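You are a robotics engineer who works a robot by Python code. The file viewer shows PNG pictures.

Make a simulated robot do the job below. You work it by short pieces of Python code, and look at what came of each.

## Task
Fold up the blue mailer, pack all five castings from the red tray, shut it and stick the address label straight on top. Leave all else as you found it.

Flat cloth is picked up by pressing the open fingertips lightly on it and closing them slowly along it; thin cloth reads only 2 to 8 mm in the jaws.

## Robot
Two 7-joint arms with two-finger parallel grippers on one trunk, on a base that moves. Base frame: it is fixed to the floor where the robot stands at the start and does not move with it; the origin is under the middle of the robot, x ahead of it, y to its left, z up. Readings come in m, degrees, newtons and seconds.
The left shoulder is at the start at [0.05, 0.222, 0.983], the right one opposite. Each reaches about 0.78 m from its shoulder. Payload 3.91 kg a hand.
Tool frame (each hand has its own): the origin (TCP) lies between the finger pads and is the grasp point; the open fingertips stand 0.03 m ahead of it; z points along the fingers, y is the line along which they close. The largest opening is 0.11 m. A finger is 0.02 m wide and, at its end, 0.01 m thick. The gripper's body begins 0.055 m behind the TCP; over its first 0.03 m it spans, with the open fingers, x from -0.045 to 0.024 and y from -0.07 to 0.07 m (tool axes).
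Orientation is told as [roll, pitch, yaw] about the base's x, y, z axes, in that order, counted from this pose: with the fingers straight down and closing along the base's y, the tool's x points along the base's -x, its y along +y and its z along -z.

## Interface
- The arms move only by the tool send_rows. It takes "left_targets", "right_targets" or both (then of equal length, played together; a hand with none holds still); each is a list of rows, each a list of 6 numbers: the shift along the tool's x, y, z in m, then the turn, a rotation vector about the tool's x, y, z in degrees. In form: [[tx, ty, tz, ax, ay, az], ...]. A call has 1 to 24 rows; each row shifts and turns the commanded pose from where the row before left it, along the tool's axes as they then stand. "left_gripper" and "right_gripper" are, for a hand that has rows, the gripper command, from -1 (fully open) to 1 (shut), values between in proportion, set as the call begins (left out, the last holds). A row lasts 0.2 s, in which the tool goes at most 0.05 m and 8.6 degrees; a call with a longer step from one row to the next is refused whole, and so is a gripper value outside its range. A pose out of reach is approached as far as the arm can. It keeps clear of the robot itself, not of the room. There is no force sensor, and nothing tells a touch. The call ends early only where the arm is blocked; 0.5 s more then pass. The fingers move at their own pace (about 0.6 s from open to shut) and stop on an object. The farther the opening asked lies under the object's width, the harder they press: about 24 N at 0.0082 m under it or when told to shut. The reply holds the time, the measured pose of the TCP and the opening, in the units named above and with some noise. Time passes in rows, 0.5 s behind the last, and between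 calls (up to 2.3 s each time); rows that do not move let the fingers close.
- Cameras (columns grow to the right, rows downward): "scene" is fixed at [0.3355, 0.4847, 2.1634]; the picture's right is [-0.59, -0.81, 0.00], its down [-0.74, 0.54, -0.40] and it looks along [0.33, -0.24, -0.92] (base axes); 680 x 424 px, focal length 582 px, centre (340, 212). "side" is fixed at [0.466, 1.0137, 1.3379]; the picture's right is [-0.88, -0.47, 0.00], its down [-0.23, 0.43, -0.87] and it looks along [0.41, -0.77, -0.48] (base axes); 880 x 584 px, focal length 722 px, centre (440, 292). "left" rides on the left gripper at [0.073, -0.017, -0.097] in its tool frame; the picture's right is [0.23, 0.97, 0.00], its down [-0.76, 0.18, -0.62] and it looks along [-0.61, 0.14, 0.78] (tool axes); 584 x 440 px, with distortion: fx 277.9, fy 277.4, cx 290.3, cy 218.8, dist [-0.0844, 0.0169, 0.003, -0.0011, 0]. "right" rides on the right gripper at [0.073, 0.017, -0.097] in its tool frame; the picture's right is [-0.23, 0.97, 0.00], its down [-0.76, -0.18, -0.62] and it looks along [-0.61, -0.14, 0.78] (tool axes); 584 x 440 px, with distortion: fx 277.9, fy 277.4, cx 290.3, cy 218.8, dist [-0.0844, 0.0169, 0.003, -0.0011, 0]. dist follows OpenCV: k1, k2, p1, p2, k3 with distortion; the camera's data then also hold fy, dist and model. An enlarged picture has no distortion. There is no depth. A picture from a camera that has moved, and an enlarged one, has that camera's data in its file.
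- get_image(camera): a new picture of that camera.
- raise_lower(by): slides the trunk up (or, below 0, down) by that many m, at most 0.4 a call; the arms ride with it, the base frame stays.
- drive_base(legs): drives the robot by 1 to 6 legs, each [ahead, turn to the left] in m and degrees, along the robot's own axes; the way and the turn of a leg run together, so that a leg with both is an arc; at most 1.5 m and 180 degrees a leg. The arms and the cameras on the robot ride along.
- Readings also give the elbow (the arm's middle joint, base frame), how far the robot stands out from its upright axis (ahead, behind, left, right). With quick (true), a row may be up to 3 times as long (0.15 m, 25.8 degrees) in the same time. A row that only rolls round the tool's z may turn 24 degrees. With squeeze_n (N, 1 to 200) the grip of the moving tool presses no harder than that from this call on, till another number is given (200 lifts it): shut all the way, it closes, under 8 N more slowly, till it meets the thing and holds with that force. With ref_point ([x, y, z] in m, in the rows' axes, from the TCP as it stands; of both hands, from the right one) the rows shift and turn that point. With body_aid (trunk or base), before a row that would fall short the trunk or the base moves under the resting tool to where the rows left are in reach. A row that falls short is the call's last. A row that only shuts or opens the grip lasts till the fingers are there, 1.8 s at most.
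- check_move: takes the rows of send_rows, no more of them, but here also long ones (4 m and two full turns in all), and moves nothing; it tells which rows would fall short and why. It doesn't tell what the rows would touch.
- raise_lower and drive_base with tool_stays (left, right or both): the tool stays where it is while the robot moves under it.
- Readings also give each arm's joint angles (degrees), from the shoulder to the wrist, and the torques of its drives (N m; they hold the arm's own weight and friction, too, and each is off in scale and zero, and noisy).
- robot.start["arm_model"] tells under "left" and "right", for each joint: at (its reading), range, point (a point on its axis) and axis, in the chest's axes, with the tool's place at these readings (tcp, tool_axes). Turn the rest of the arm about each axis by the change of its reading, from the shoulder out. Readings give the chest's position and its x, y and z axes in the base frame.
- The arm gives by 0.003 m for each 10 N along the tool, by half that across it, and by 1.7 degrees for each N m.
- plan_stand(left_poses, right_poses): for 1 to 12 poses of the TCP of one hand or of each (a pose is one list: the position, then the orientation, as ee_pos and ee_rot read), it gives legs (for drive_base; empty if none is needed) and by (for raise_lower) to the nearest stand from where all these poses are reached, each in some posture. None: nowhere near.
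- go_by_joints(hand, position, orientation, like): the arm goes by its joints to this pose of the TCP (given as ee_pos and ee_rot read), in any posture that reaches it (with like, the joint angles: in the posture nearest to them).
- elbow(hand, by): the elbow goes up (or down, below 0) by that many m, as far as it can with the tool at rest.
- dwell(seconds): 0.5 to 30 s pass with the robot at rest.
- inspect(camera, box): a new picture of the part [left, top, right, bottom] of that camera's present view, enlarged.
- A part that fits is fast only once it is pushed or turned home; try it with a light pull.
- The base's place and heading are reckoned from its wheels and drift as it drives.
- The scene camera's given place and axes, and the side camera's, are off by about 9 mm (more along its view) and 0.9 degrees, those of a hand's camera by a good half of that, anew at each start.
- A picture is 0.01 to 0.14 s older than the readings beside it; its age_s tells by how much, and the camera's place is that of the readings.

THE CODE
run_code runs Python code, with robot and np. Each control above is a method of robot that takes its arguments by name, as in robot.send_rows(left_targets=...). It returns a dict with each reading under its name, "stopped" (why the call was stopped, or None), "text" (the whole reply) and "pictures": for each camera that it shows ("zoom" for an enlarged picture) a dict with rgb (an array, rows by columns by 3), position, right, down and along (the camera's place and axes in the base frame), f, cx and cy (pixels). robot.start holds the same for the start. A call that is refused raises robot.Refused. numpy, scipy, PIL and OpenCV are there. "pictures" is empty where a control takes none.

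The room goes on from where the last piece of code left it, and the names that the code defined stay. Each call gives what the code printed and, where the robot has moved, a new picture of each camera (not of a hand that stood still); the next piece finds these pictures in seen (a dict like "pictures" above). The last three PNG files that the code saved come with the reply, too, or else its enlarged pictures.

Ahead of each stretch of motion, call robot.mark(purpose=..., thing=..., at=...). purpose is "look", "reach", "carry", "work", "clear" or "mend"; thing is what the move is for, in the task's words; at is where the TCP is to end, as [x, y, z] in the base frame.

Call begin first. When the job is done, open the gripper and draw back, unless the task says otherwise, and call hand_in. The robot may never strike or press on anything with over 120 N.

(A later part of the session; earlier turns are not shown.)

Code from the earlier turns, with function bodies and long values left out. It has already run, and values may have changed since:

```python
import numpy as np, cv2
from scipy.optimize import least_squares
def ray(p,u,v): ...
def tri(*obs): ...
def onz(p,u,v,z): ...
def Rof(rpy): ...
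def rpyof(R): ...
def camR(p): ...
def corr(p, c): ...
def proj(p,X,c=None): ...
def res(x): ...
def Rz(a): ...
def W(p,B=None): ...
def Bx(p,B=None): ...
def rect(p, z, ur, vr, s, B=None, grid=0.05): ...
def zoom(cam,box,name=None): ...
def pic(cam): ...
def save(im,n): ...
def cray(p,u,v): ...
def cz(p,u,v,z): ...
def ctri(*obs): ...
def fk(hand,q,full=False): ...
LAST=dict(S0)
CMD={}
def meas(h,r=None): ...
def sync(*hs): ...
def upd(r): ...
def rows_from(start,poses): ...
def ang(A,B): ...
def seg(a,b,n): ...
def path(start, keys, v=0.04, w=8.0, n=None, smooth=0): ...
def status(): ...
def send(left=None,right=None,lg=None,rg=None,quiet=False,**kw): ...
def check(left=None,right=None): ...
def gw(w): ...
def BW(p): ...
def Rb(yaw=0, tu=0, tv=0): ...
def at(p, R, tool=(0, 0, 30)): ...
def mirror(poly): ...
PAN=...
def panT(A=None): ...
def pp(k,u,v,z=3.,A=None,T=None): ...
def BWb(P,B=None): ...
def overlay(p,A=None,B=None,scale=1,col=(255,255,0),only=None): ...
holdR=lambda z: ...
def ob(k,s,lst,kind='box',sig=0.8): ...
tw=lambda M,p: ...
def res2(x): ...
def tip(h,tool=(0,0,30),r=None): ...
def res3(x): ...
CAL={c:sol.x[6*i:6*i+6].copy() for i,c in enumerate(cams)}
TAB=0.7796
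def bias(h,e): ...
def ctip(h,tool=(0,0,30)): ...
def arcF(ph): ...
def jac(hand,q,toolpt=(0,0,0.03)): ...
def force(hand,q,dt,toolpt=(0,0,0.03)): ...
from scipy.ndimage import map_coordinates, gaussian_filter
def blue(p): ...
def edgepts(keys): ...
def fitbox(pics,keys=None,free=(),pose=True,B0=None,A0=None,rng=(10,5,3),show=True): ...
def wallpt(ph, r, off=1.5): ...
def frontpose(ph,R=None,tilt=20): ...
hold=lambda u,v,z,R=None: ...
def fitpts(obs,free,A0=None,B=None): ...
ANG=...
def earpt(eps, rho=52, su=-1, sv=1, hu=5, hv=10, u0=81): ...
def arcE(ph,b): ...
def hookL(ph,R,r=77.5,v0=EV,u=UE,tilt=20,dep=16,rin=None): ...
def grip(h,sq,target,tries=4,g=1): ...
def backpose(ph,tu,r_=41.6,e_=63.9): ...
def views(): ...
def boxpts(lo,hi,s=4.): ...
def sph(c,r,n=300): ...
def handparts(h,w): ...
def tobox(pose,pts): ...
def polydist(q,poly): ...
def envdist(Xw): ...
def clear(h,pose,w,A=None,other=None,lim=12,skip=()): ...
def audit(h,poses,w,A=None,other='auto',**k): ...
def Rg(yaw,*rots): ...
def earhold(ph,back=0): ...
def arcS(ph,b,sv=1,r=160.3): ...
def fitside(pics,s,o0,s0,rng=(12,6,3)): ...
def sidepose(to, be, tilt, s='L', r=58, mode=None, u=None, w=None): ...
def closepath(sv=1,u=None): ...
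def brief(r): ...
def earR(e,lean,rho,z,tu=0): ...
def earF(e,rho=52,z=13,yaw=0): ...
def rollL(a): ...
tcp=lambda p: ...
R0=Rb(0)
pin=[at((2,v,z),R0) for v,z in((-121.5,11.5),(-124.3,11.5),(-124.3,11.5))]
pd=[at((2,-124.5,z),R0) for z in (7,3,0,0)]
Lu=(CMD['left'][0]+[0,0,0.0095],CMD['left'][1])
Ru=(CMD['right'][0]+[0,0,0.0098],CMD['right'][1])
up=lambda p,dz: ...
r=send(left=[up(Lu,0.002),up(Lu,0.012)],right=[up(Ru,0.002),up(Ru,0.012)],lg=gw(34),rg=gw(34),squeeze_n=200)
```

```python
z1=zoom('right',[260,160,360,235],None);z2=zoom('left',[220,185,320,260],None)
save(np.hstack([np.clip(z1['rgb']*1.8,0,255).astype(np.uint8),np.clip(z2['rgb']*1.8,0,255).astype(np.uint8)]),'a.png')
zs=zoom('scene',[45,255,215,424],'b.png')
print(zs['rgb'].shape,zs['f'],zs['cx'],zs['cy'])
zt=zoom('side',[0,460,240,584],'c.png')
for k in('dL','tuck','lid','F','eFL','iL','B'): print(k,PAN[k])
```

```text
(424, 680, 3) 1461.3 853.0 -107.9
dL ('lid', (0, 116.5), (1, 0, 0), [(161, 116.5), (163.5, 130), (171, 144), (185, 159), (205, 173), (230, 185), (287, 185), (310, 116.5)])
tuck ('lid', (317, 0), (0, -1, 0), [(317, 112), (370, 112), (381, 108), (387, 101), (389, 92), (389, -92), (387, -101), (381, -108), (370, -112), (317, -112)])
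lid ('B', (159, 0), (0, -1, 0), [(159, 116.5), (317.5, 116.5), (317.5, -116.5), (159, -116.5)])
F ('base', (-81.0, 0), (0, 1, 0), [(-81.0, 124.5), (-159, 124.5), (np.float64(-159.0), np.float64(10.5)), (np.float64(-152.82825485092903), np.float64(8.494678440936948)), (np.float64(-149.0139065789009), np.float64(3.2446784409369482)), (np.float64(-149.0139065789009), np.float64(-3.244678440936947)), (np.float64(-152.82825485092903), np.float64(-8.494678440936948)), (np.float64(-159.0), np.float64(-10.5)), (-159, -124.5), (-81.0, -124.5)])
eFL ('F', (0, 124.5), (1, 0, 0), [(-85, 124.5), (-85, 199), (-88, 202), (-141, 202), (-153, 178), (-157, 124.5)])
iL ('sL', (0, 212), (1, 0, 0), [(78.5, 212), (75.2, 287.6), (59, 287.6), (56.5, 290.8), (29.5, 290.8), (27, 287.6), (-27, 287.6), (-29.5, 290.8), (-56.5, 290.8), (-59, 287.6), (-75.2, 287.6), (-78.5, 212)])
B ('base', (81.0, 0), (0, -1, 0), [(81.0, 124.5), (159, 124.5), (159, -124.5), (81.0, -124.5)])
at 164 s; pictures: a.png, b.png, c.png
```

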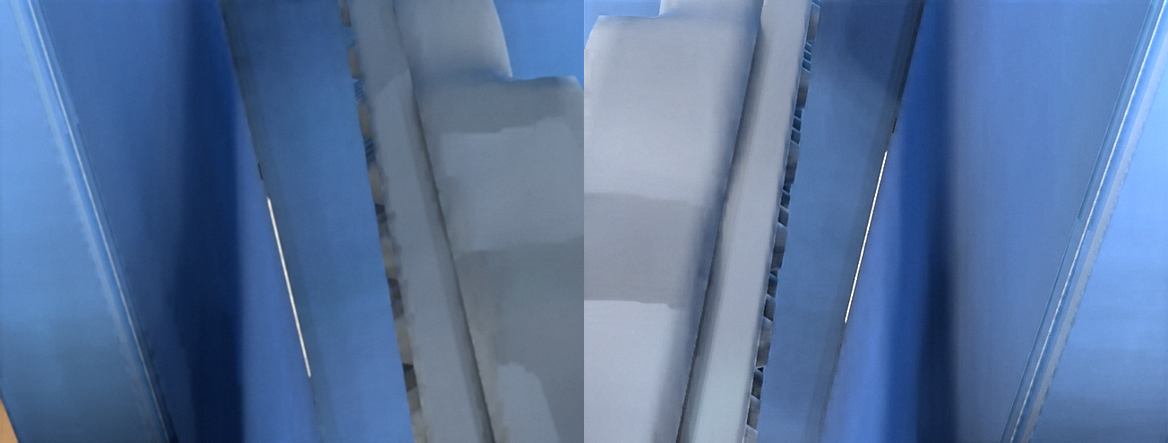

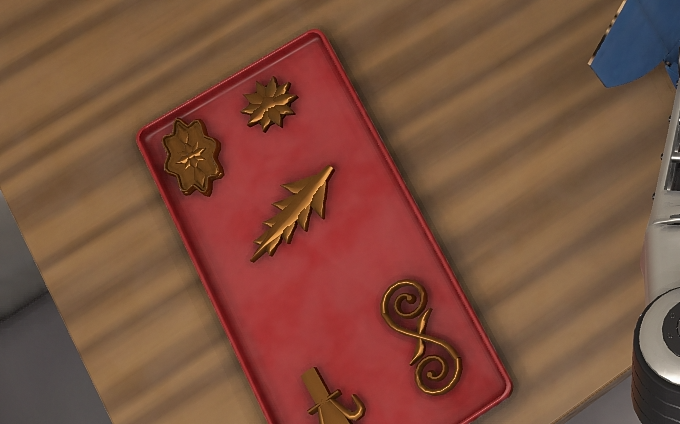

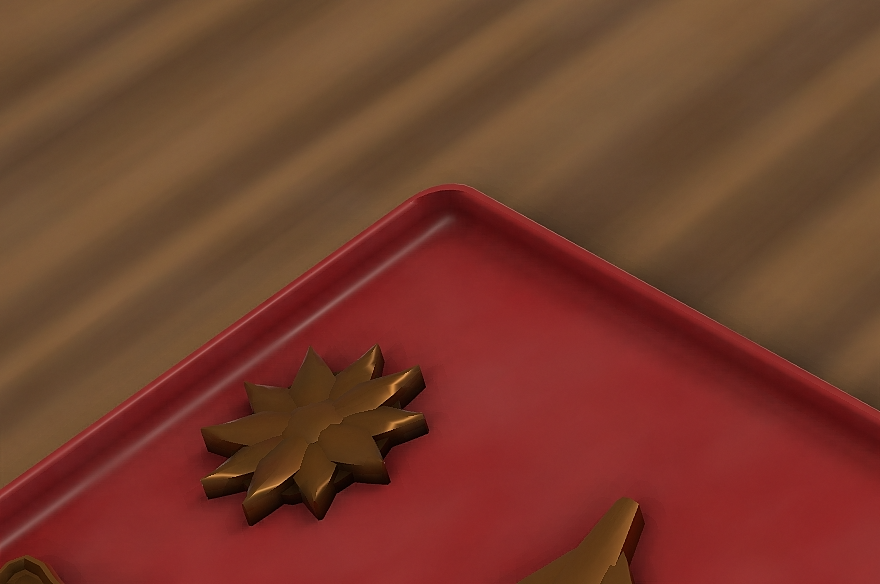

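```python
W0=[np.zeros(3),0.]
za=zoom('scene',[50,262,150,372]);zb=zoom('scene',[105,335,205,424])
im=rect(zs,TAB+0.008,(0.60,1.08),(0.63,0.91),0.0005,W0);save(im,'a.png')
im1=rect(za,TAB+0.008,(0.84,1.07),(0.66,0.89),0.00035,W0,grid=0.02);im2=rect(zb,TAB+0.008,(0.61,0.84),(0.66,0.89),0.00035,W0,grid=0.02)
save(np.hstack([im1,im2]),'b.png')
im3=rect(zt,TAB+0.008,(0.84,1.07),(0.64,0.87),0.00035,W0,grid=0.02);save(im3,'c.png')
```

```text
at 164 s; pictures: a.png, b.png, c.png
```

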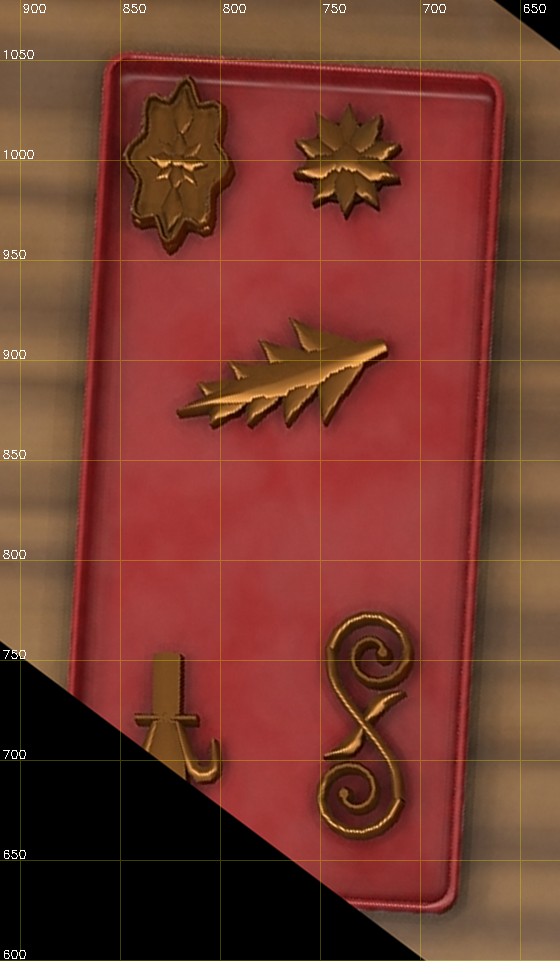

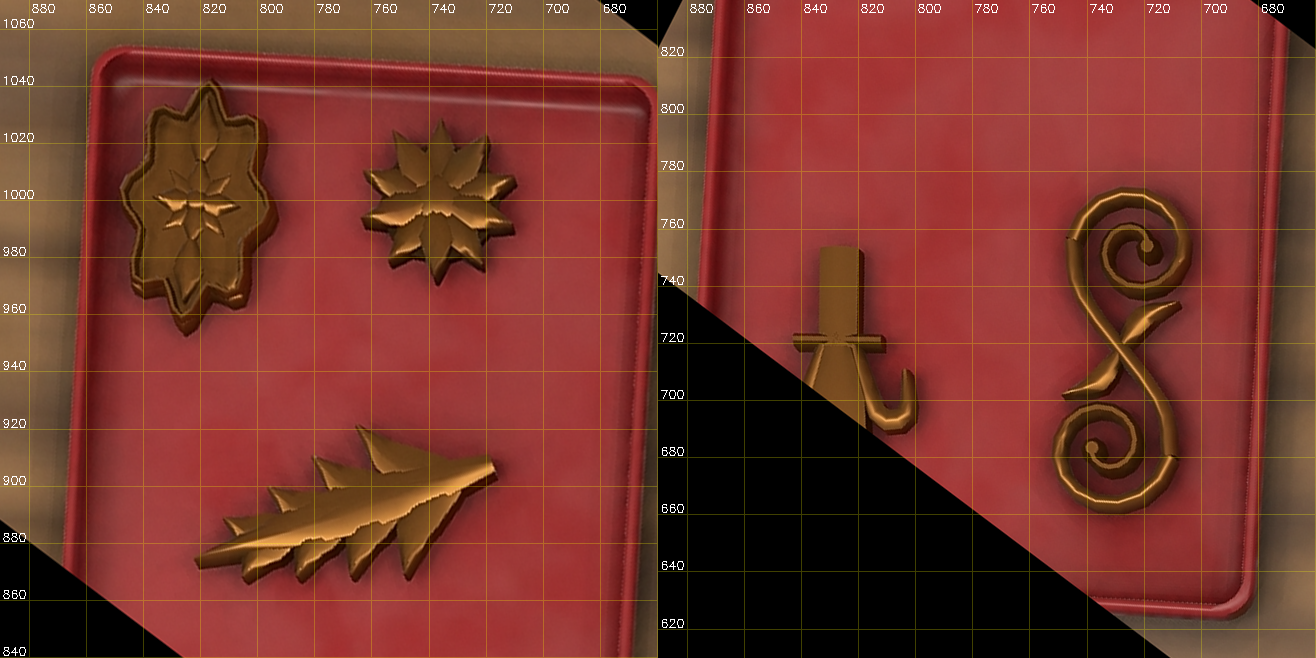

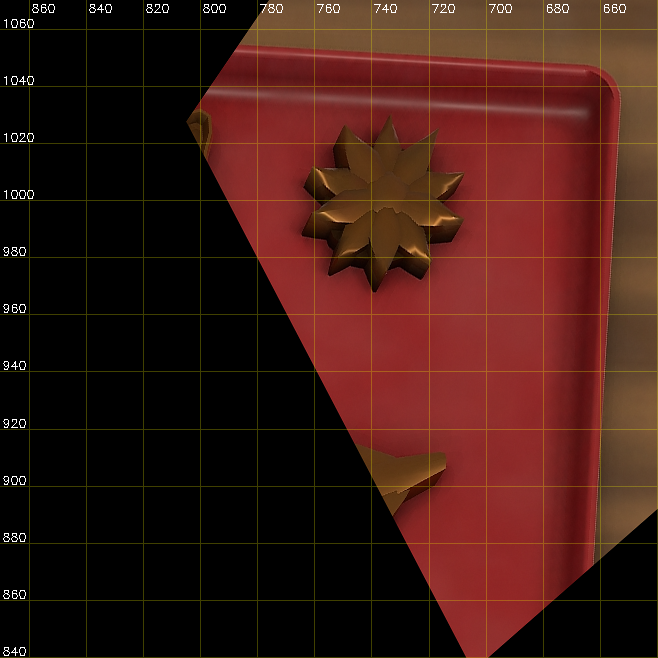

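```python
def base():
    x,y,h=LAST['robot x, y, heading'];return np.array([x,y,0.]),h
def rp(p,yaw,b=None):
    c,h=b or base();return (c+Rz(h)@np.array(p,float),Rof([0,0,h+yaw]))
PL=rp((0.22,0.45,TAB+0.22),15);PR=rp((0.29,-0.27,TAB+0.17),0)
wl=path(CMD['left'],[at((0,127,96),Rb(0)),at((-40,160,135),Rb(3)),PL],v=0.04,smooth=10)
wr=path(CMD['right'],[at((2,-124,96),Rb(0)),at((-25,-160,128),Rb(1)),PR],v=0.04,smooth=10)
n=max(len(wl),len(wr));wr=wr+[wr[-1]]*(n-len(wr))
ANG.update(oR=90,sR=90,iR=90,eFR=90,eBR=90)
print(n);audit('left',wl,34,ANG,lim=10);audit('right',wr,34,ANG,lim=10)
check(left=wl,right=wr)
def sim(legs,b=None):
    c,h=b or base();c=c.copy();out=[]
    for d,t in legs:
        for i in range(40):
            c+=Rz(h+t/80)@[d/40,0,0];h+=t/40;out.append((c.copy(),h))
    return out
legs=[[-0.27,66.1],[0.445,0],[0.226,-105]];S=sim(legs);print(S[39],S[79],S[-1])
for hnd,p,y in(('left',(0.22,0.45,TAB+0.22),15),('right',(0.29,-0.27,TAB+0.17),0)):
    audit(hnd,[rp(p,y,b) for b in S[::4]],34,ANG,other=None,lim=40)
```

```text
13
  left 0 f-/iL:10
left every row is in reach
right every row is in reach
(array([ 0.2047, -0.146 ,  0.    ]), 90.00000000000011) (array([0.2047, 0.299 , 0.    ]), 90.00000000000011) (array([0.3599, 0.4182, 0.    ]), -14.999999999999886)
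  right 0 f-/disp:80
at 164 s; pictures: scene, side
```

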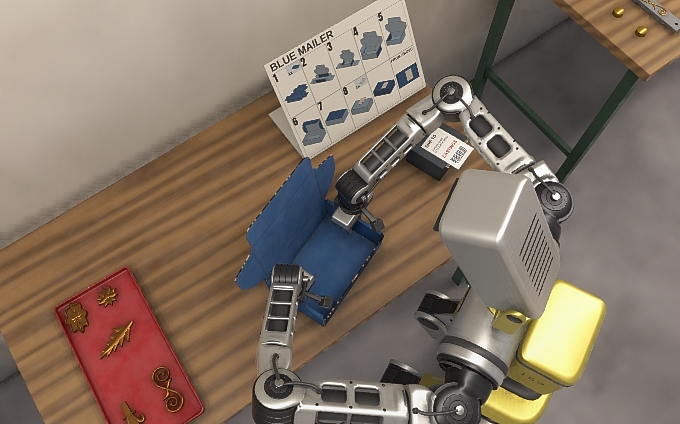

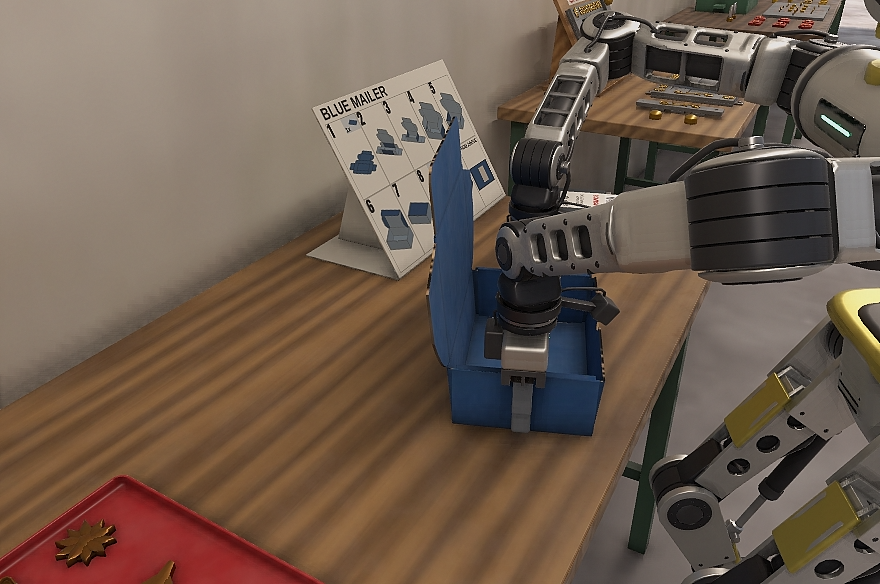

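```python
robot.mark(purpose="clear",thing="folded blue mailer",at=list(map(float,PL[0])))
r=send(left=wl,right=wr)
print(LAST['left_elbow'],LAST['right_elbow'],LAST['stands out'])
z=views()
B_,A_=fitbox([z[1],z[0]],keys=['F','B','lid','tuck','dL','dR','oL','oR'],free=('F','B','lid','oL','oR'),pose=True)
save(overlay(z[0],A_,B_),'a.png');save(overlay(z[1],A_,B_,scale=1.5),'b.png')
zz=zoom('side',[440,250,620,370],'c.png')
```

```text
> left joints allow a turn about the tool's z of: [20.0, -320.0] | right joints allow a turn about the tool's z of: [290.0, -50.0]
left box mm [-252.   416.2  220.1] err [ 0.9 -0.5  0.1] rot err 0.4 w 33.8 q [ 117  113  -91  129  -83  115 -148]
right box mm [-124.7 -293.   169. ] err [ 0.   2.3 -1. ] rot err 0.4 w 34.2 q [ 118   78 -112  138  -82   89 -121]
chest [0.3439, 0.0747, 1.1087] t 166.6
[0.108, 0.5202, 1.0608] [0.6601, -0.3412, 1.1394] [0.335, 0.293, 0.559, 0.573]
fit [0.7371 0.2591] 19.31 {'F': np.float64(84.2), 'B': np.float64(85.0), 'lid': np.float64(-0.5), 'oL': np.float64(90.0), 'oR': np.float64(88.3)} n [179, 179] med 0.27
at 167 s; pictures: scene, right, left, side, a.png, b.png, c.png
```

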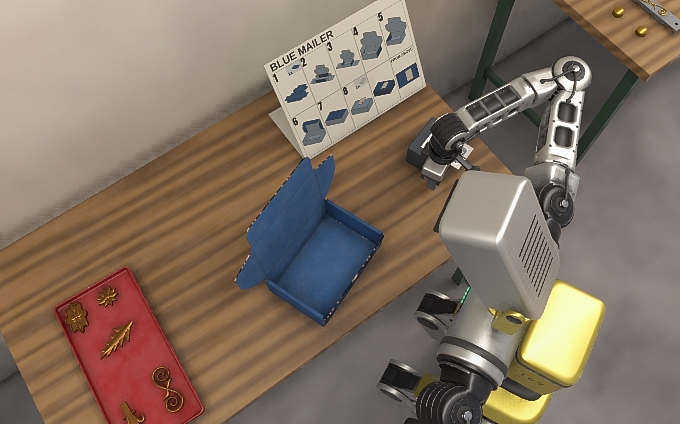

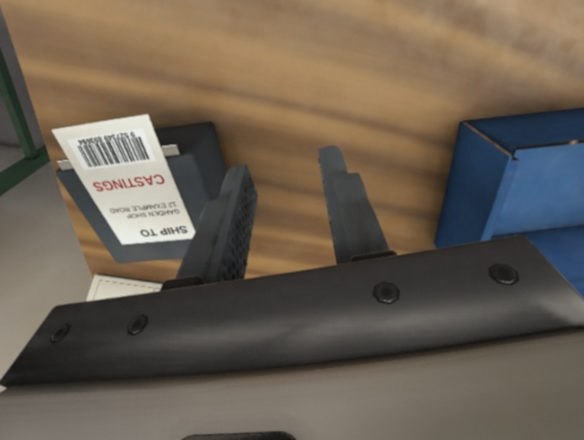

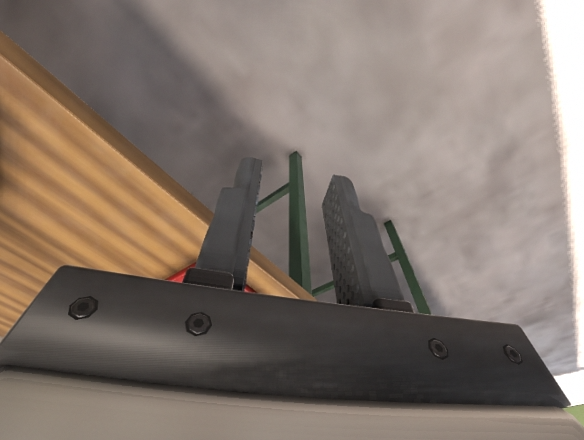

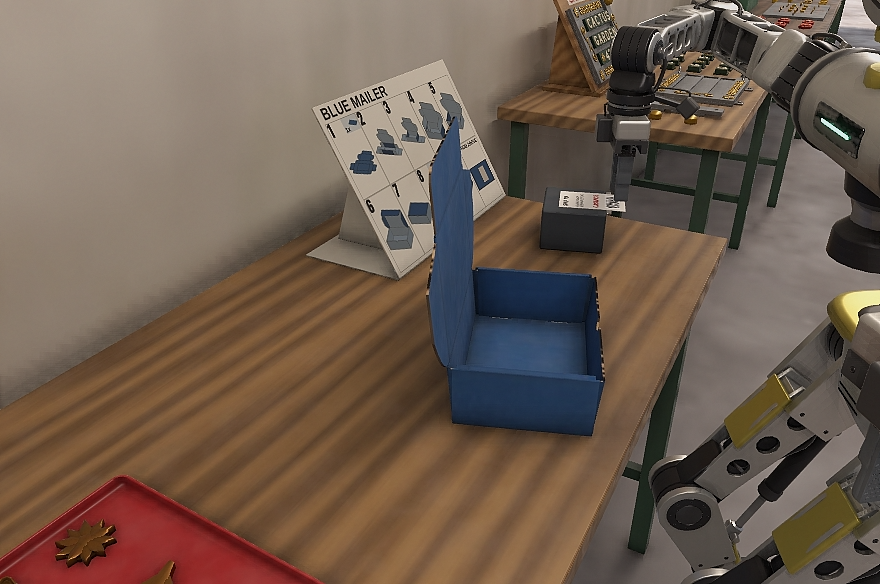

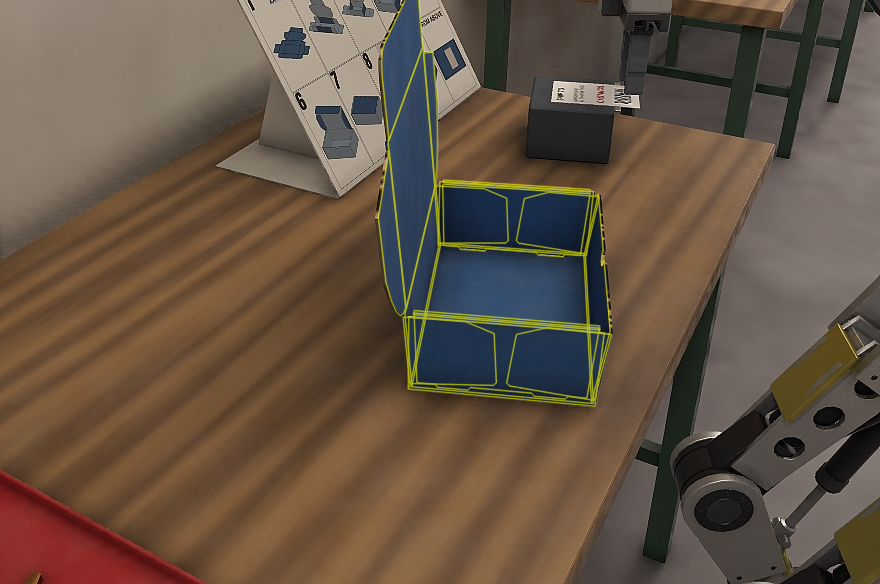

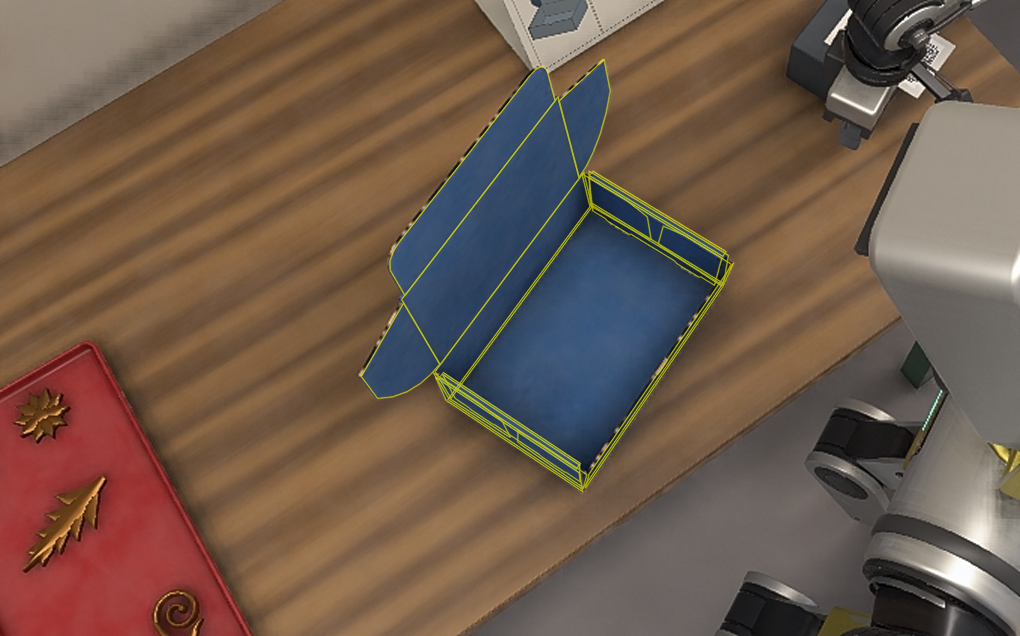

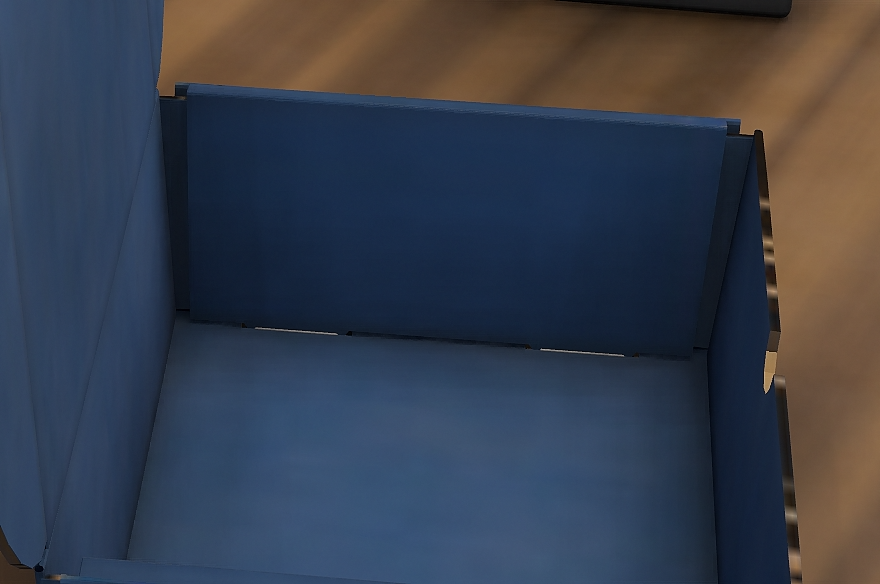

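```python
z1=zoom('side',[470,295,600,345]);print(z1['rgb'].shape,z1['f'])
z2=zoom('side',[480,305,530,335]);print(z2['f'])
save(np.clip(z1['rgb']*2.0,0,255).astype(np.uint8),'a.png');save(np.clip(z2['rgb']*2.0,0,255).astype(np.uint8),'b.png')
print(robot.start['text'][:1500])
```

```text
(584, 880, 3) 4889.5
11557.1
clock: 0.0
left_ee_pos: [0.4891, 0.2308, 1.0093]
left_ee_rot: [0.0, -0.1, 0.0]
left_width: 0.1099
left_joint angles: [112.9, 37.6, -84.2, 74.9, -76.7, 113.4, -139.0]
left_joint torques: [14.15, -0.91, 5.37, -1.35, -0.02, -0.06, -0.03]
left_elbow: [0.2779, 0.3913, 1.0809]
right_ee_pos: [0.3707, -0.1591, 1.0216]
right_ee_rot: [-0.1, 0.0, 0.0]
right_width: 0.1102
right_joint angles: [112.7, 39.5, -73.4, 102.2, -64.0, 115.2, -108.8]
right_joint torques: [11.56, -1.06, 5.62, -2.16, -0.08, -0.01, -0.01]
right_elbow: [0.2704, -0.3982, 1.0807]
trunk travel left (down, up): [-0.225, 0.257]
robot x, y, heading: [0.0013, -0.0004, -0.0]
stands out: [0.537, 0.293, 0.453, 0.464]
chest position: [0.0004, -0.0007, 0.9832]
chest axes: [[1.0, 0.0, 0.0], [0.0, 1.0, 0.0], [0.0, 0.0, 1.0]]
at 167 s; pictures: a.png, b.png
```

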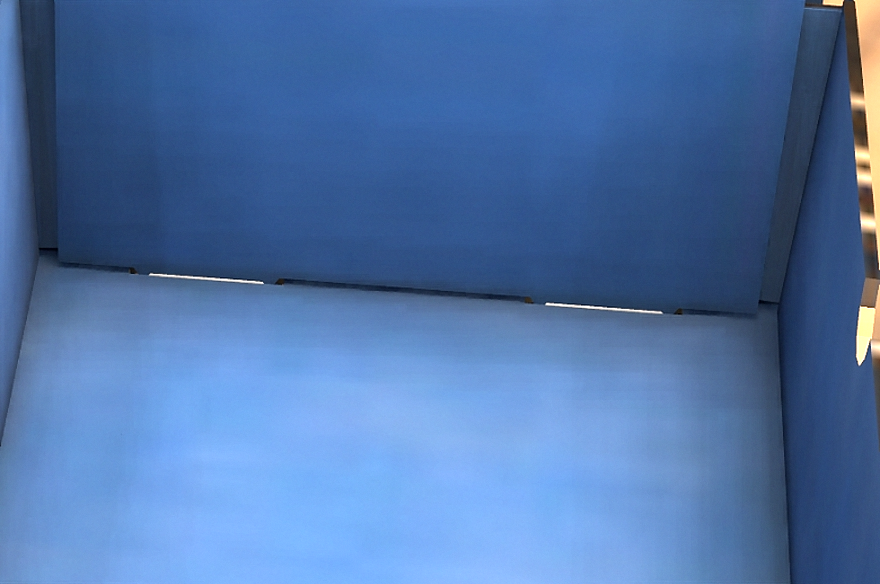

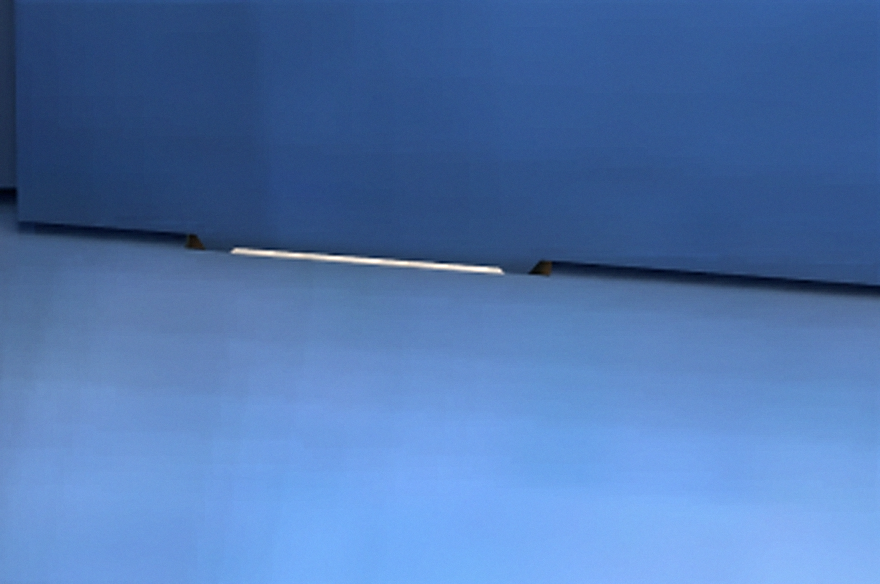

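```python
BOX=[np.array([0.7371,0.2591,0]),19.31];ANG.update(F=84.2,B=85.0,lid=-0.3)
REF=dict(scene=pic('scene'),side=pic('side'),right=pic('right'))
legs=[[-0.31,66.1],[0.463,0],[0.256,-105]];S=sim(legs);print(S[-1])
robot.mark(purpose="reach",thing="castings in the red tray",at=list(map(float,rp((0.22,0.45,TAB+0.22),15,S[-1])[0])))
r=upd(robot.drive_base(legs=legs));print(r['text']);print(r['stopped'])
sync();status()
```

```text
(array([0.3599, 0.4203, 0.    ]), -14.999999999999886)
clock: 176.8
left_ee_pos: [0.66, 0.8107, 1.0003]
left_ee_rot: [0.2, -0.2, 1.5]
left_width: 0.0338
left_joint angles: [116.7, 112.9, -90.4, 128.6, -82.7, 115.2, -147.6]
left_joint torques: [1.71, -4.08, 5.1, -0.7, -0.08, -0.13, -0.03]
left_elbow: [0.4272, 0.9273, 1.0638]
right_ee_pos: [0.5609, 0.0947, 0.9489]
right_ee_rot: [0.1, 0.1, -13.6]
right_width: 0.0342
right_joint angles: [118.0, 78.2, -112.2, 138.4, -82.2, 89.3, -121.0]
right_joint torques: [5.76, -3.75, 5.41, -0.96, -0.09, -0.08, -0.02]
right_elbow: [0.3454, -0.0943, 1.1373]
trunk travel left (down, up): [-0.35, 0.132]
robot x, y, heading: [0.3456, 0.4298, -13.6]
stands out: [0.335, 0.293, 0.559, 0.573]
chest position: [0.3457, 0.4275, 1.1081]
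chest axes: [[0.9721, -0.2345, -0.0001], [0.2345, 0.9721, 0.0001], [0.0001, -0.0001, 1.0]]
cut short: leg 3
None
left box mm [109.6 546.1 220.7] err [0. 0. 0.] rot err 0.0 w 33.8 q [ 117  113  -90  129  -83  115 -148]
right box mm [-220.7  -96.9  169.3] err [0. 0. 0.] rot err 0.0 w 34.2 q [ 118   78 -112  138  -82   89 -121]
chest [0.3457, 0.4275, 1.1081] t 176.8
at 177 s; pictures: scene, right, left, side
```

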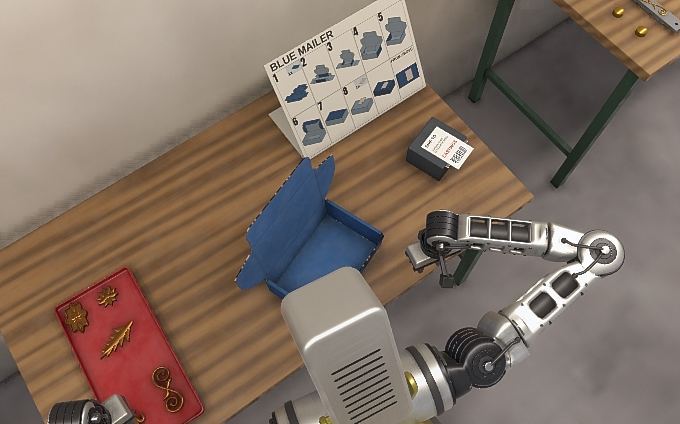

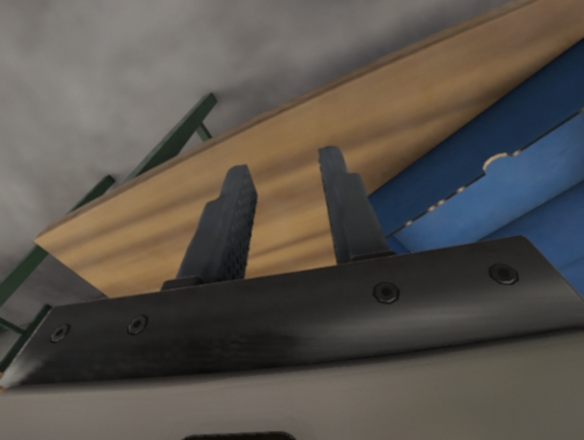

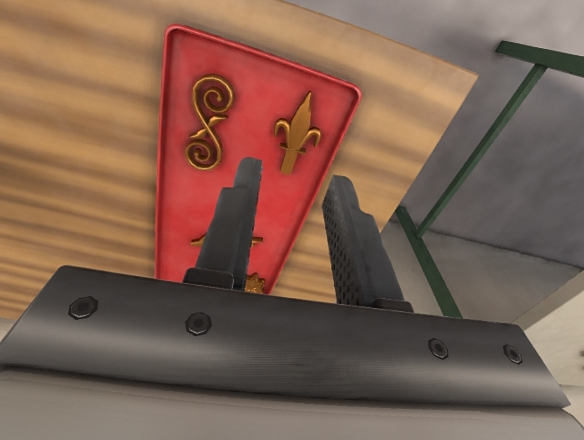

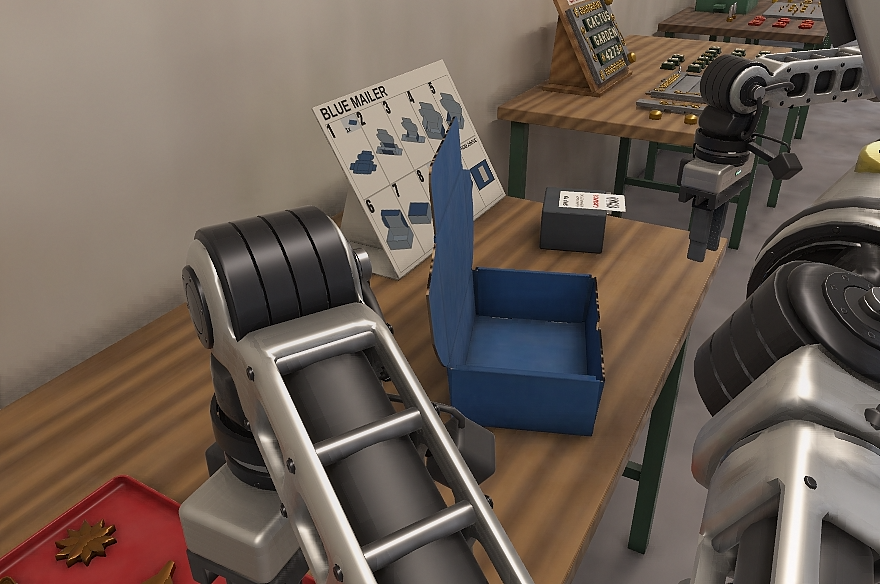

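```python
pl=pic('left');pr=pic('right')
zl=zoom('left',[150,20,370,190])
ZC=TAB+0.008
a=rect(zl,ZC,(0.61,0.84),(0.66,0.89),0.00035,W0,grid=0.02);b=rect(zb,ZC,(0.61,0.84),(0.66,0.89),0.00035,W0,grid=0.02)
save(np.hstack([a,b]),'a.png');save(zl['rgb'],'b.png')
save(overlay(pr,scale=1.5),'c.png')
print(CAL)
```

```text
{'scene': array([-0.0033, -0.    , -0.0159, -0.0016, -0.0093,  0.0189]), 'side': array([-0.0021,  0.0022,  0.0044, -0.0002,  0.0048,  0.0046]), 'left': array([-0.0014, -0.0052,  0.005 , -0.011 , -0.0039,  0.0049]), 'right': array([ 0.0023,  0.0015,  0.0046,  0.002 , -0.    ,  0.0017])}
at 177 s; pictures: a.png, b.png, c.png
```

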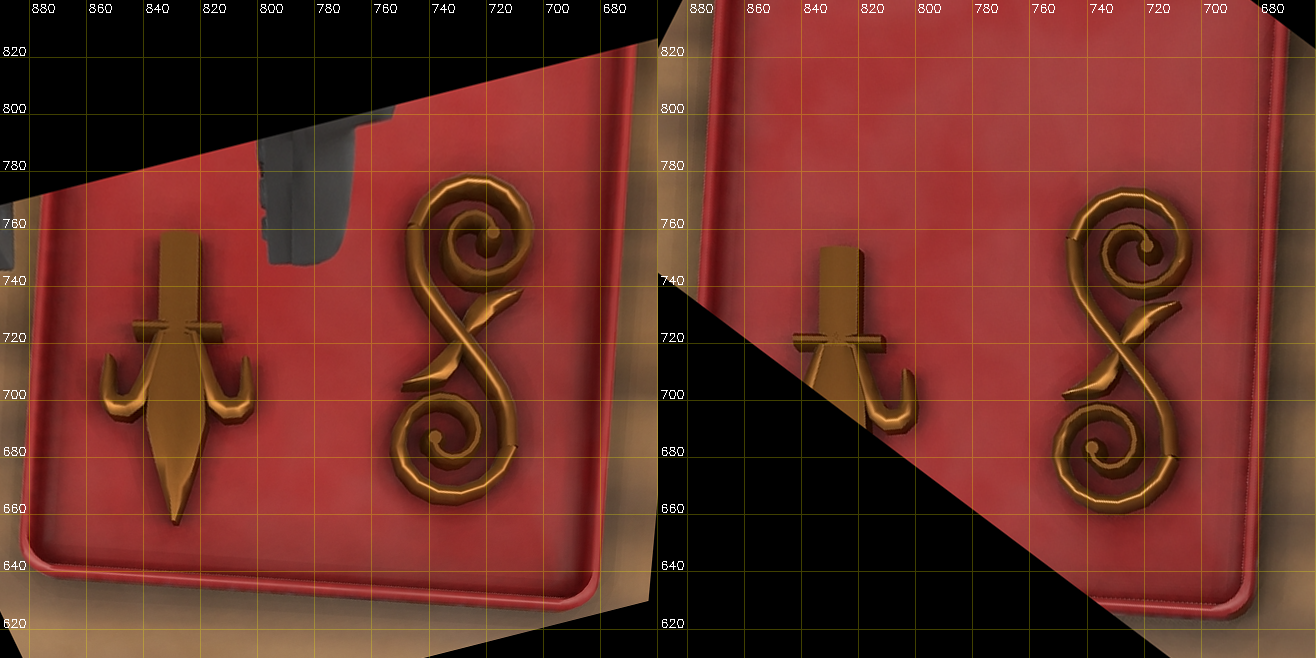

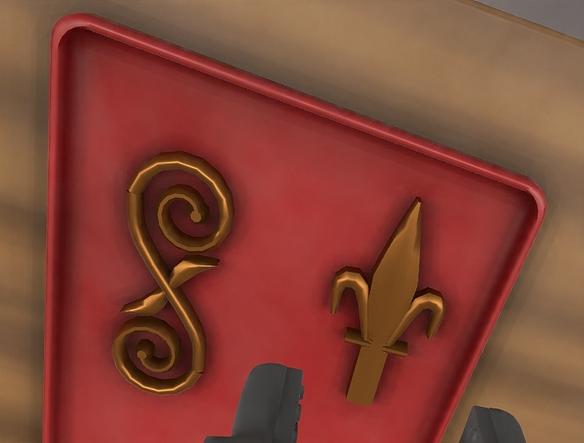

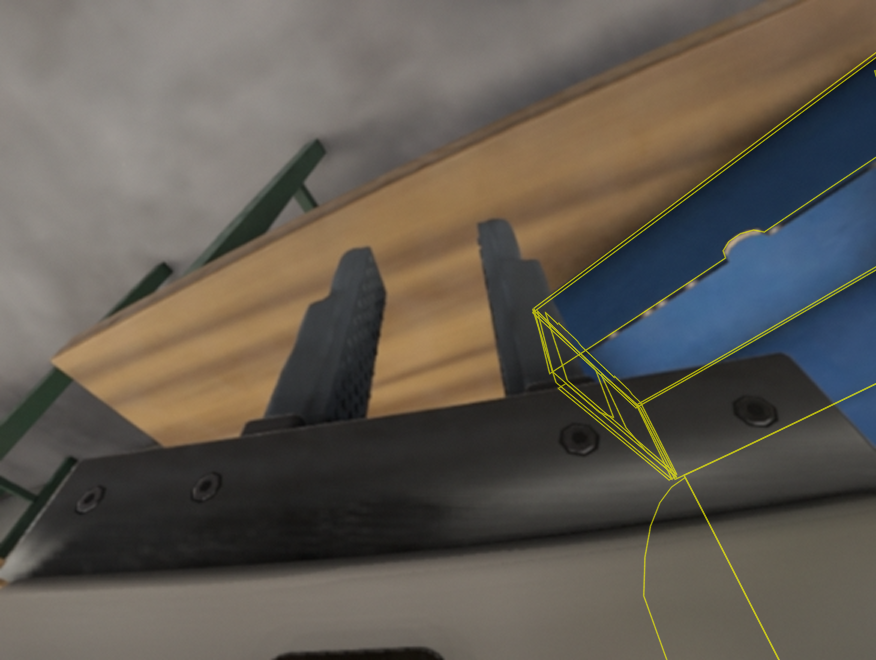

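```python
from scipy import ndimage as ndi
def outline(p,z,xr,yr,seed,s=0.0004):
    im=rect(p,z,xr,yr,s,W0,grid=0).astype(float);im=cv2.GaussianBlur(im,(0,0),0.8)
    m=(im[...,1]-im[...,2])/(im[...,0]+8)>0.14
    lab,n=ndi.label(m);yy,xx=np.nonzero(lab);i=np.argmin(np.hypot(xr[1]-yy*s-seed[0],yr[1]-xx*s-seed[1]));m=lab==lab[yy[i],xx[i]]
    c=max(cv2.findContours(m.astype(np.uint8),cv2.RETR_EXTERNAL,cv2.CHAIN_APPROX_NONE)[0],key=len)[:,0]
    yy,xx=np.nonzero(m);return np.stack([xr[1]-c[:,1]*s,yr[1]-c[:,0]*s],1),np.array([xr[1]-yy.mean()*s,yr[1]-xx.mean()*s]),m.sum()*s*s*1e6
OUT={}
for n,p,xr,yr,sd,off in(('fleur',zl,(0.645,0.77),(0.795,0.862),(0.70,0.828),(0,0)),('scroll',zl,(0.655,0.79),(0.695,0.76),(0.7215,0.7285),(0,0)),
      ('leaf',za,(0.85,0.935),(0.70,0.835),(0.892,0.765),(0.003,0.001)),('star',za,(0.96,1.035),(0.70,0.775),(0.999,0.736),(0.003,0.001)),('plaque',za,(0.945,1.046),(0.785,0.852),(1.0,0.82),(0.003,0.001))):
    o,c,A=outline(p,ZC,xr,yr,sd);OUT[n]=(o+off,c+off);ev=np.linalg.eigh(np.cov((o-c).T))[1][:,1]
    print(n,(c+off).round(4),'area',round(A),'axis %.1f'%(np.degrees(np.arctan2(ev[1],ev[0]))%180),'ext',(np.ptp((o-c)@ev)*1000).round(1),(np.ptp((o-c)@[-ev[1],ev[0]])*1000).round(1))
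# heights of the star: top and foot of its near points, side camera + scene camera
zt2=zoom('side',[45,510,130,572],'a.png');zs2=zoom('scene',[88,280,128,312],'b.png')
print(zt2['f'],zs2['f'])
```

```text
fleur [0.7093 0.828 ] area 2236 axis 179.4 ext 102.4 54.1
scroll [0.7231 0.7283] area 2810 axis 173.9 ext 116.2 47.0
leaf [0.8938 0.7668] area 2724 axis 108.3 ext 110.2 55.9
star [1.0026 0.7374] area 1738 axis 14.2 ext 53.8 55.1
plaque [1.001  0.8218] area 3221 axis 174.8 ext 89.3 56.0
6803.8 7717.7
at 177 s; pictures: a.png, b.png
```

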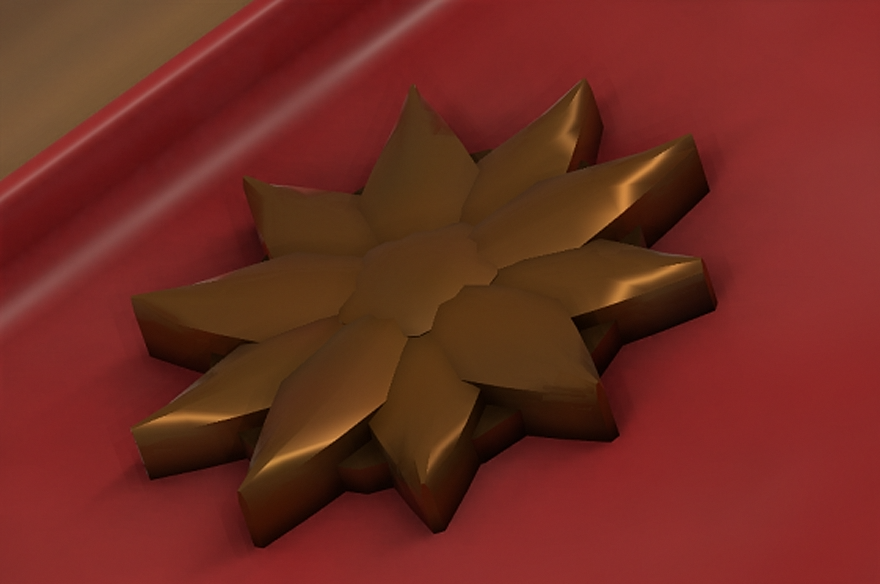

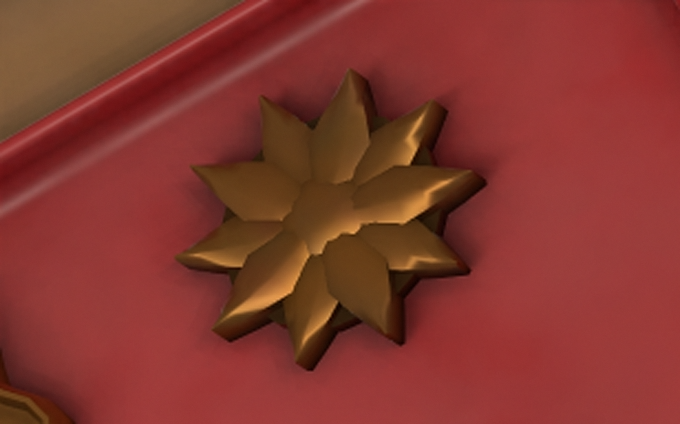

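```python
for a_,b_ in(((437,533),(310,370)),((617,440),(400,344)),((260,547),(227,343)),((716,310),(469,272)),((135,297),(191,168)),((414,86),(262,96))):
    X,e=ctri((zt2,*a_),(zs2,*b_));print(((X-[0,0,TAB])*1000).round(1),(e*1000).round(1))
# grips: world point, world yaw, width
GR={'fleur':((0.7405,0.8275),1.0,14.5),'scroll':((0.7218,0.7285),0.,25),'leaf':((0.8975,0.7585),107.5,54),'star':((1.0026,0.7374),36-4,51),'plaque':((1.003,0.8225),30,58)}
R2d=lambda a:Rz(a)[:2,:2]
LOC={n:((OUT[n][0][::3]-GR[n][0])@R2d(GR[n][1])*1000) for n in GR}   # outline in the hand's frame (x ahead, y left)
def fing(w,m=3): 
    xs=np.linspace(-10.5,10.5,9);return np.array([(x,s*y) for s in(1,-1) for x in xs for y in(w/2,w/2+m+5,w/2+m+10)])
from matplotlib.path import Path as MP
```

```text
[977.8 753.5   4.2] [0.2 0.2]
[971.6 737.5   4.5] [0.6 0.6]
[991.2 763.2   5. ] [0.3 0.3]
[976.4 721.    4. ] [0.4 0.4]
[1021.6  751.7   12.8] [0.2 0.2]
[1013.3  728.5   26.8] [6.3 6.3]
Traceback (most recent call last):
  File "code92", line 10, in <module>
    from matplotlib.path import Path as MP
ModuleNotFoundError: No module named 'matplotlib'
at 177 s; pictures: none, as the robot has not moved
```

```python
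zp=zoom('scene',[48,292,108,342],'a.png')
for z_,nm in((0.004,'b.png'),(0.016,'c.png')):
    save(rect(zp,TAB+z_,(0.935,1.065),(0.765,0.885),0.0002,W0,grid=0.01),nm)
# rim height from the tray's far right corner
zt3=zoom('side',[80,465,165,521]);zs3=zoom('scene',[108,260,148,292])
save(np.hstack([cv2.resize(zt3['rgb'],(639,424)),zs3['rgb']]),'a.png')
```

```text
at 177 s; pictures: b.png, c.png, a.png
```

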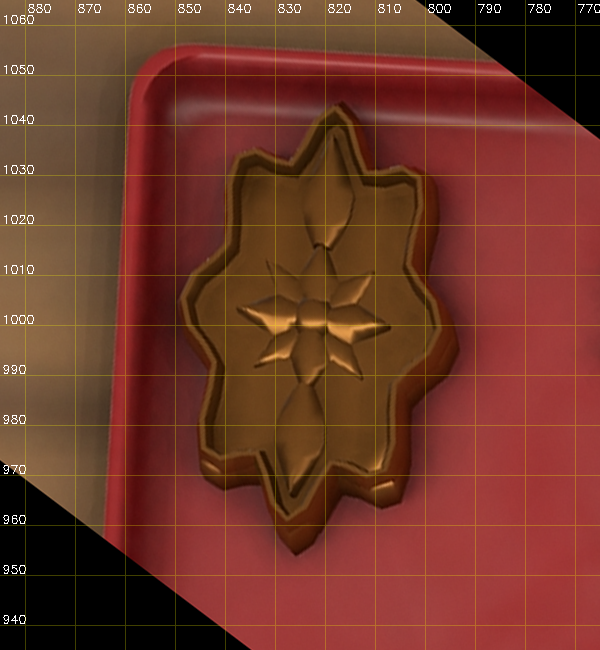

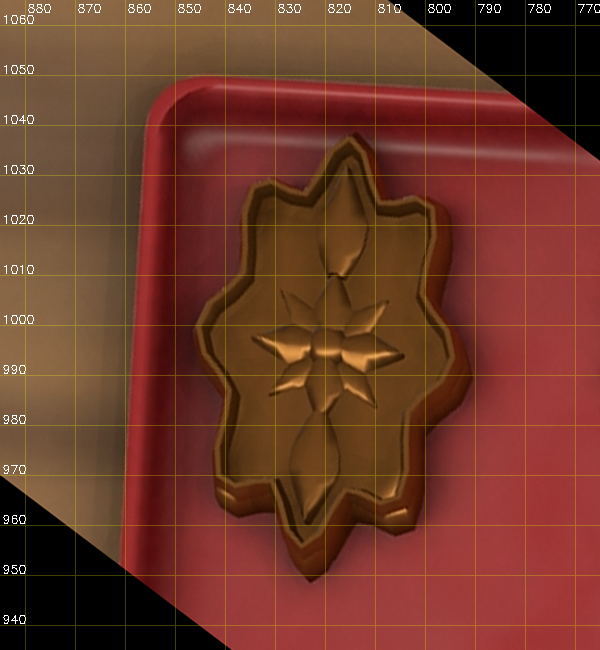

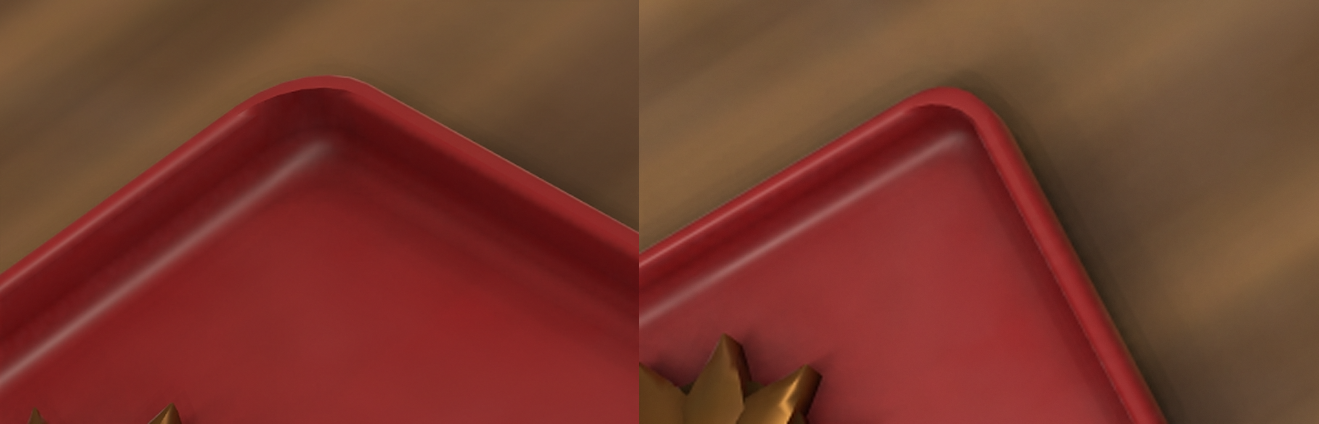

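```python
pg=np.array([(1037,815),(1026,809),(1025,800),(1022,798),(1008,800),(1003,799),(995,794),(985,801),(980,803),(967,804),(964,807),(966,816),(956,825),(967,831),(966,840),(969,842),(985,840),(993,843),(1000,846),(1008,839),(1012,837),(1027,836),(1029,832),(1026,824)],float)
pg=np.vstack([np.linspace(a,b,6,endpoint=False) for a,b in zip(pg,np.roll(pg,-1,0))])/1000+[0.003,0.001];OUT['plaque']=(pg,pg.mean(0))
GR['plaque']=((1.021,0.8187),175.,37)
def mkloc():
    global LOC,SDF
    LOC={n:((OUT[n][0]-GR[n][0])@R2d(GR[n][1])*1000) for n in GR};SDF={}
    for n in LOC:
        m=np.zeros((600,600),np.uint8);cv2.fillPoly(m,[np.round(LOC[n][:,::-1]*2+300).astype(np.int32)],1)
        SDF[n]=(ndi.distance_transform_edt(m==0)-ndi.distance_transform_edt(m==1))/2;LOC[n]=LOC[n][::max(1,len(LOC[n])//110)]
mkloc()
def sd(n,pose,P):
    q=np.clip((P-pose[:2])@R2d(pose[2])*2+300,0,599);return map_coordinates(SDF[n],q.T,order=1)
def gaps(order,X):
    g=[];PT={n:LOC[n]@R2d(X[n][2]).T+X[n][:2] for n in order}
    for i,n in enumerate(order):
        P=PT[n];g+=[P[:,0].min()+72,79-P[:,0].max(),106-np.abs(P[:,1]).max()]
        w=GR[n][2];Rm=R2d(X[n][2]).T;F=fing(w)@Rm+X[n][:2]
        up=np.array([(x,s*(w/2+18)) for x in(-14,14) for s in(1,-1)])@Rm+X[n][:2];g+=[79-np.abs(up[:,0]).max()+2,118-np.abs(up[:,1]).max()]
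        bd=np.array([(x,y) for x in(-24,24) for y in(-57,57)]+[(45,18),(45,-18),(-96,-35),(-96,0)])@Rm+X[n][:2];g+=[84-bd[:,0].max(),45-X[n][0]]
        for m in order[:i]: g+=[min(sd(m,X[m],P).min(),sd(n,X[n],PT[m]).min()),sd(m,X[m],F).min()]
    return np.array(g)
from scipy.optimize import minimize
import time
order=['fleur','scroll','star','leaf','plaque'];rng_=np.random.default_rng(0)
YR={'fleur':(-60,90),'scroll':(-60,90),'star':(-60,100),'leaf':(-10,130),'plaque':(70,200)}
def unp(x): return {n:x[3*i:3*i+3] for i,n in enumerate(order)}
def cost(x,k=0.5):
    g=gaps(order,unp(x));return (np.maximum(9-g,0)**2).sum()
bnds=[b for n in order for b in((-70,70),(-100,100),YR[n])];res=[];t0=time.time()
while time.time()-t0<50:
    x0=np.array([rng_.uniform(*b) for b in bnds])
    s=least_squares(lambda x:np.maximum(9-gaps(order,unp(x)),0),x0,bounds=np.array(bnds).T,diff_step=None,x_scale=10,max_nfev=25)
    res.append((gaps(order,unp(s.x)).min(),s.cost,s.x))
res.sort(key=lambda a:a[1]);print(len(res))
def drawlay(X,order=order):
    im=np.full((360,520,3),(40,70,130),np.uint8);f=lambda P:np.round(np.stack([260-P[:,1]*2,180-P[:,0]*2],1)).astype(np.int32)
    cv2.polylines(im,[f(np.array([(79.5,119.8),(79.5,-119.8),(-79.5,-119.8),(-79.5,119.8)]))],True,(255,255,255))
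    for n in order:
        Rm=R2d(X[n][2]).T;cv2.fillPoly(im,[f(LOC[n]@Rm+X[n][:2])],(200,150,50));w=GR[n][2]/2
        for s in(1,-1): cv2.polylines(im,[f(np.array([(-10,s*w),(10,s*w),(10,s*(w+13)),(-10,s*(w+13))])@Rm+X[n][:2])],True,(255,100,100))
    return im
for a in res[:6]: print(round(a[0],1),round(a[1]),a[2].round(0))
save(np.vstack([np.hstack([drawlay(unp(a[2])) for a in res[i:i+3]]) for i in(0,3)]),'a.png')
```

```text
34
-11.5 401 [ 16. -81. -12. -12. -15.  -9. -37.  64. -10.  24.  45.  43. -19.  51. 140.]
-4.6 404 [-32.  75.  61.   7. -13.  21.  28.  72. -39.  22. -71.  39.   1.  20. 109.]
-9.5 434 [ 15.  22.   5.  23.  60. -28.  37. -68. -15.   3. -32.  92. -34. -82. 112.]
-5.3 449 [ 37. -60.  29. -40.  46.  84.  11.  59. -28. -39. -48.  53.  29. -29.  90.]
-12.4 483 [ 30. -57.  35. -43. -36.  84.  29.  16.  -9.  14. -57.  55.  -3.  48. 122.]
-13.9 539 [  4. -50.  35.  -8.  54.  35. -34.  38.  21. -29. -46. 115.  24. -16.  90.]
at 177 s; pictures: a.png
```

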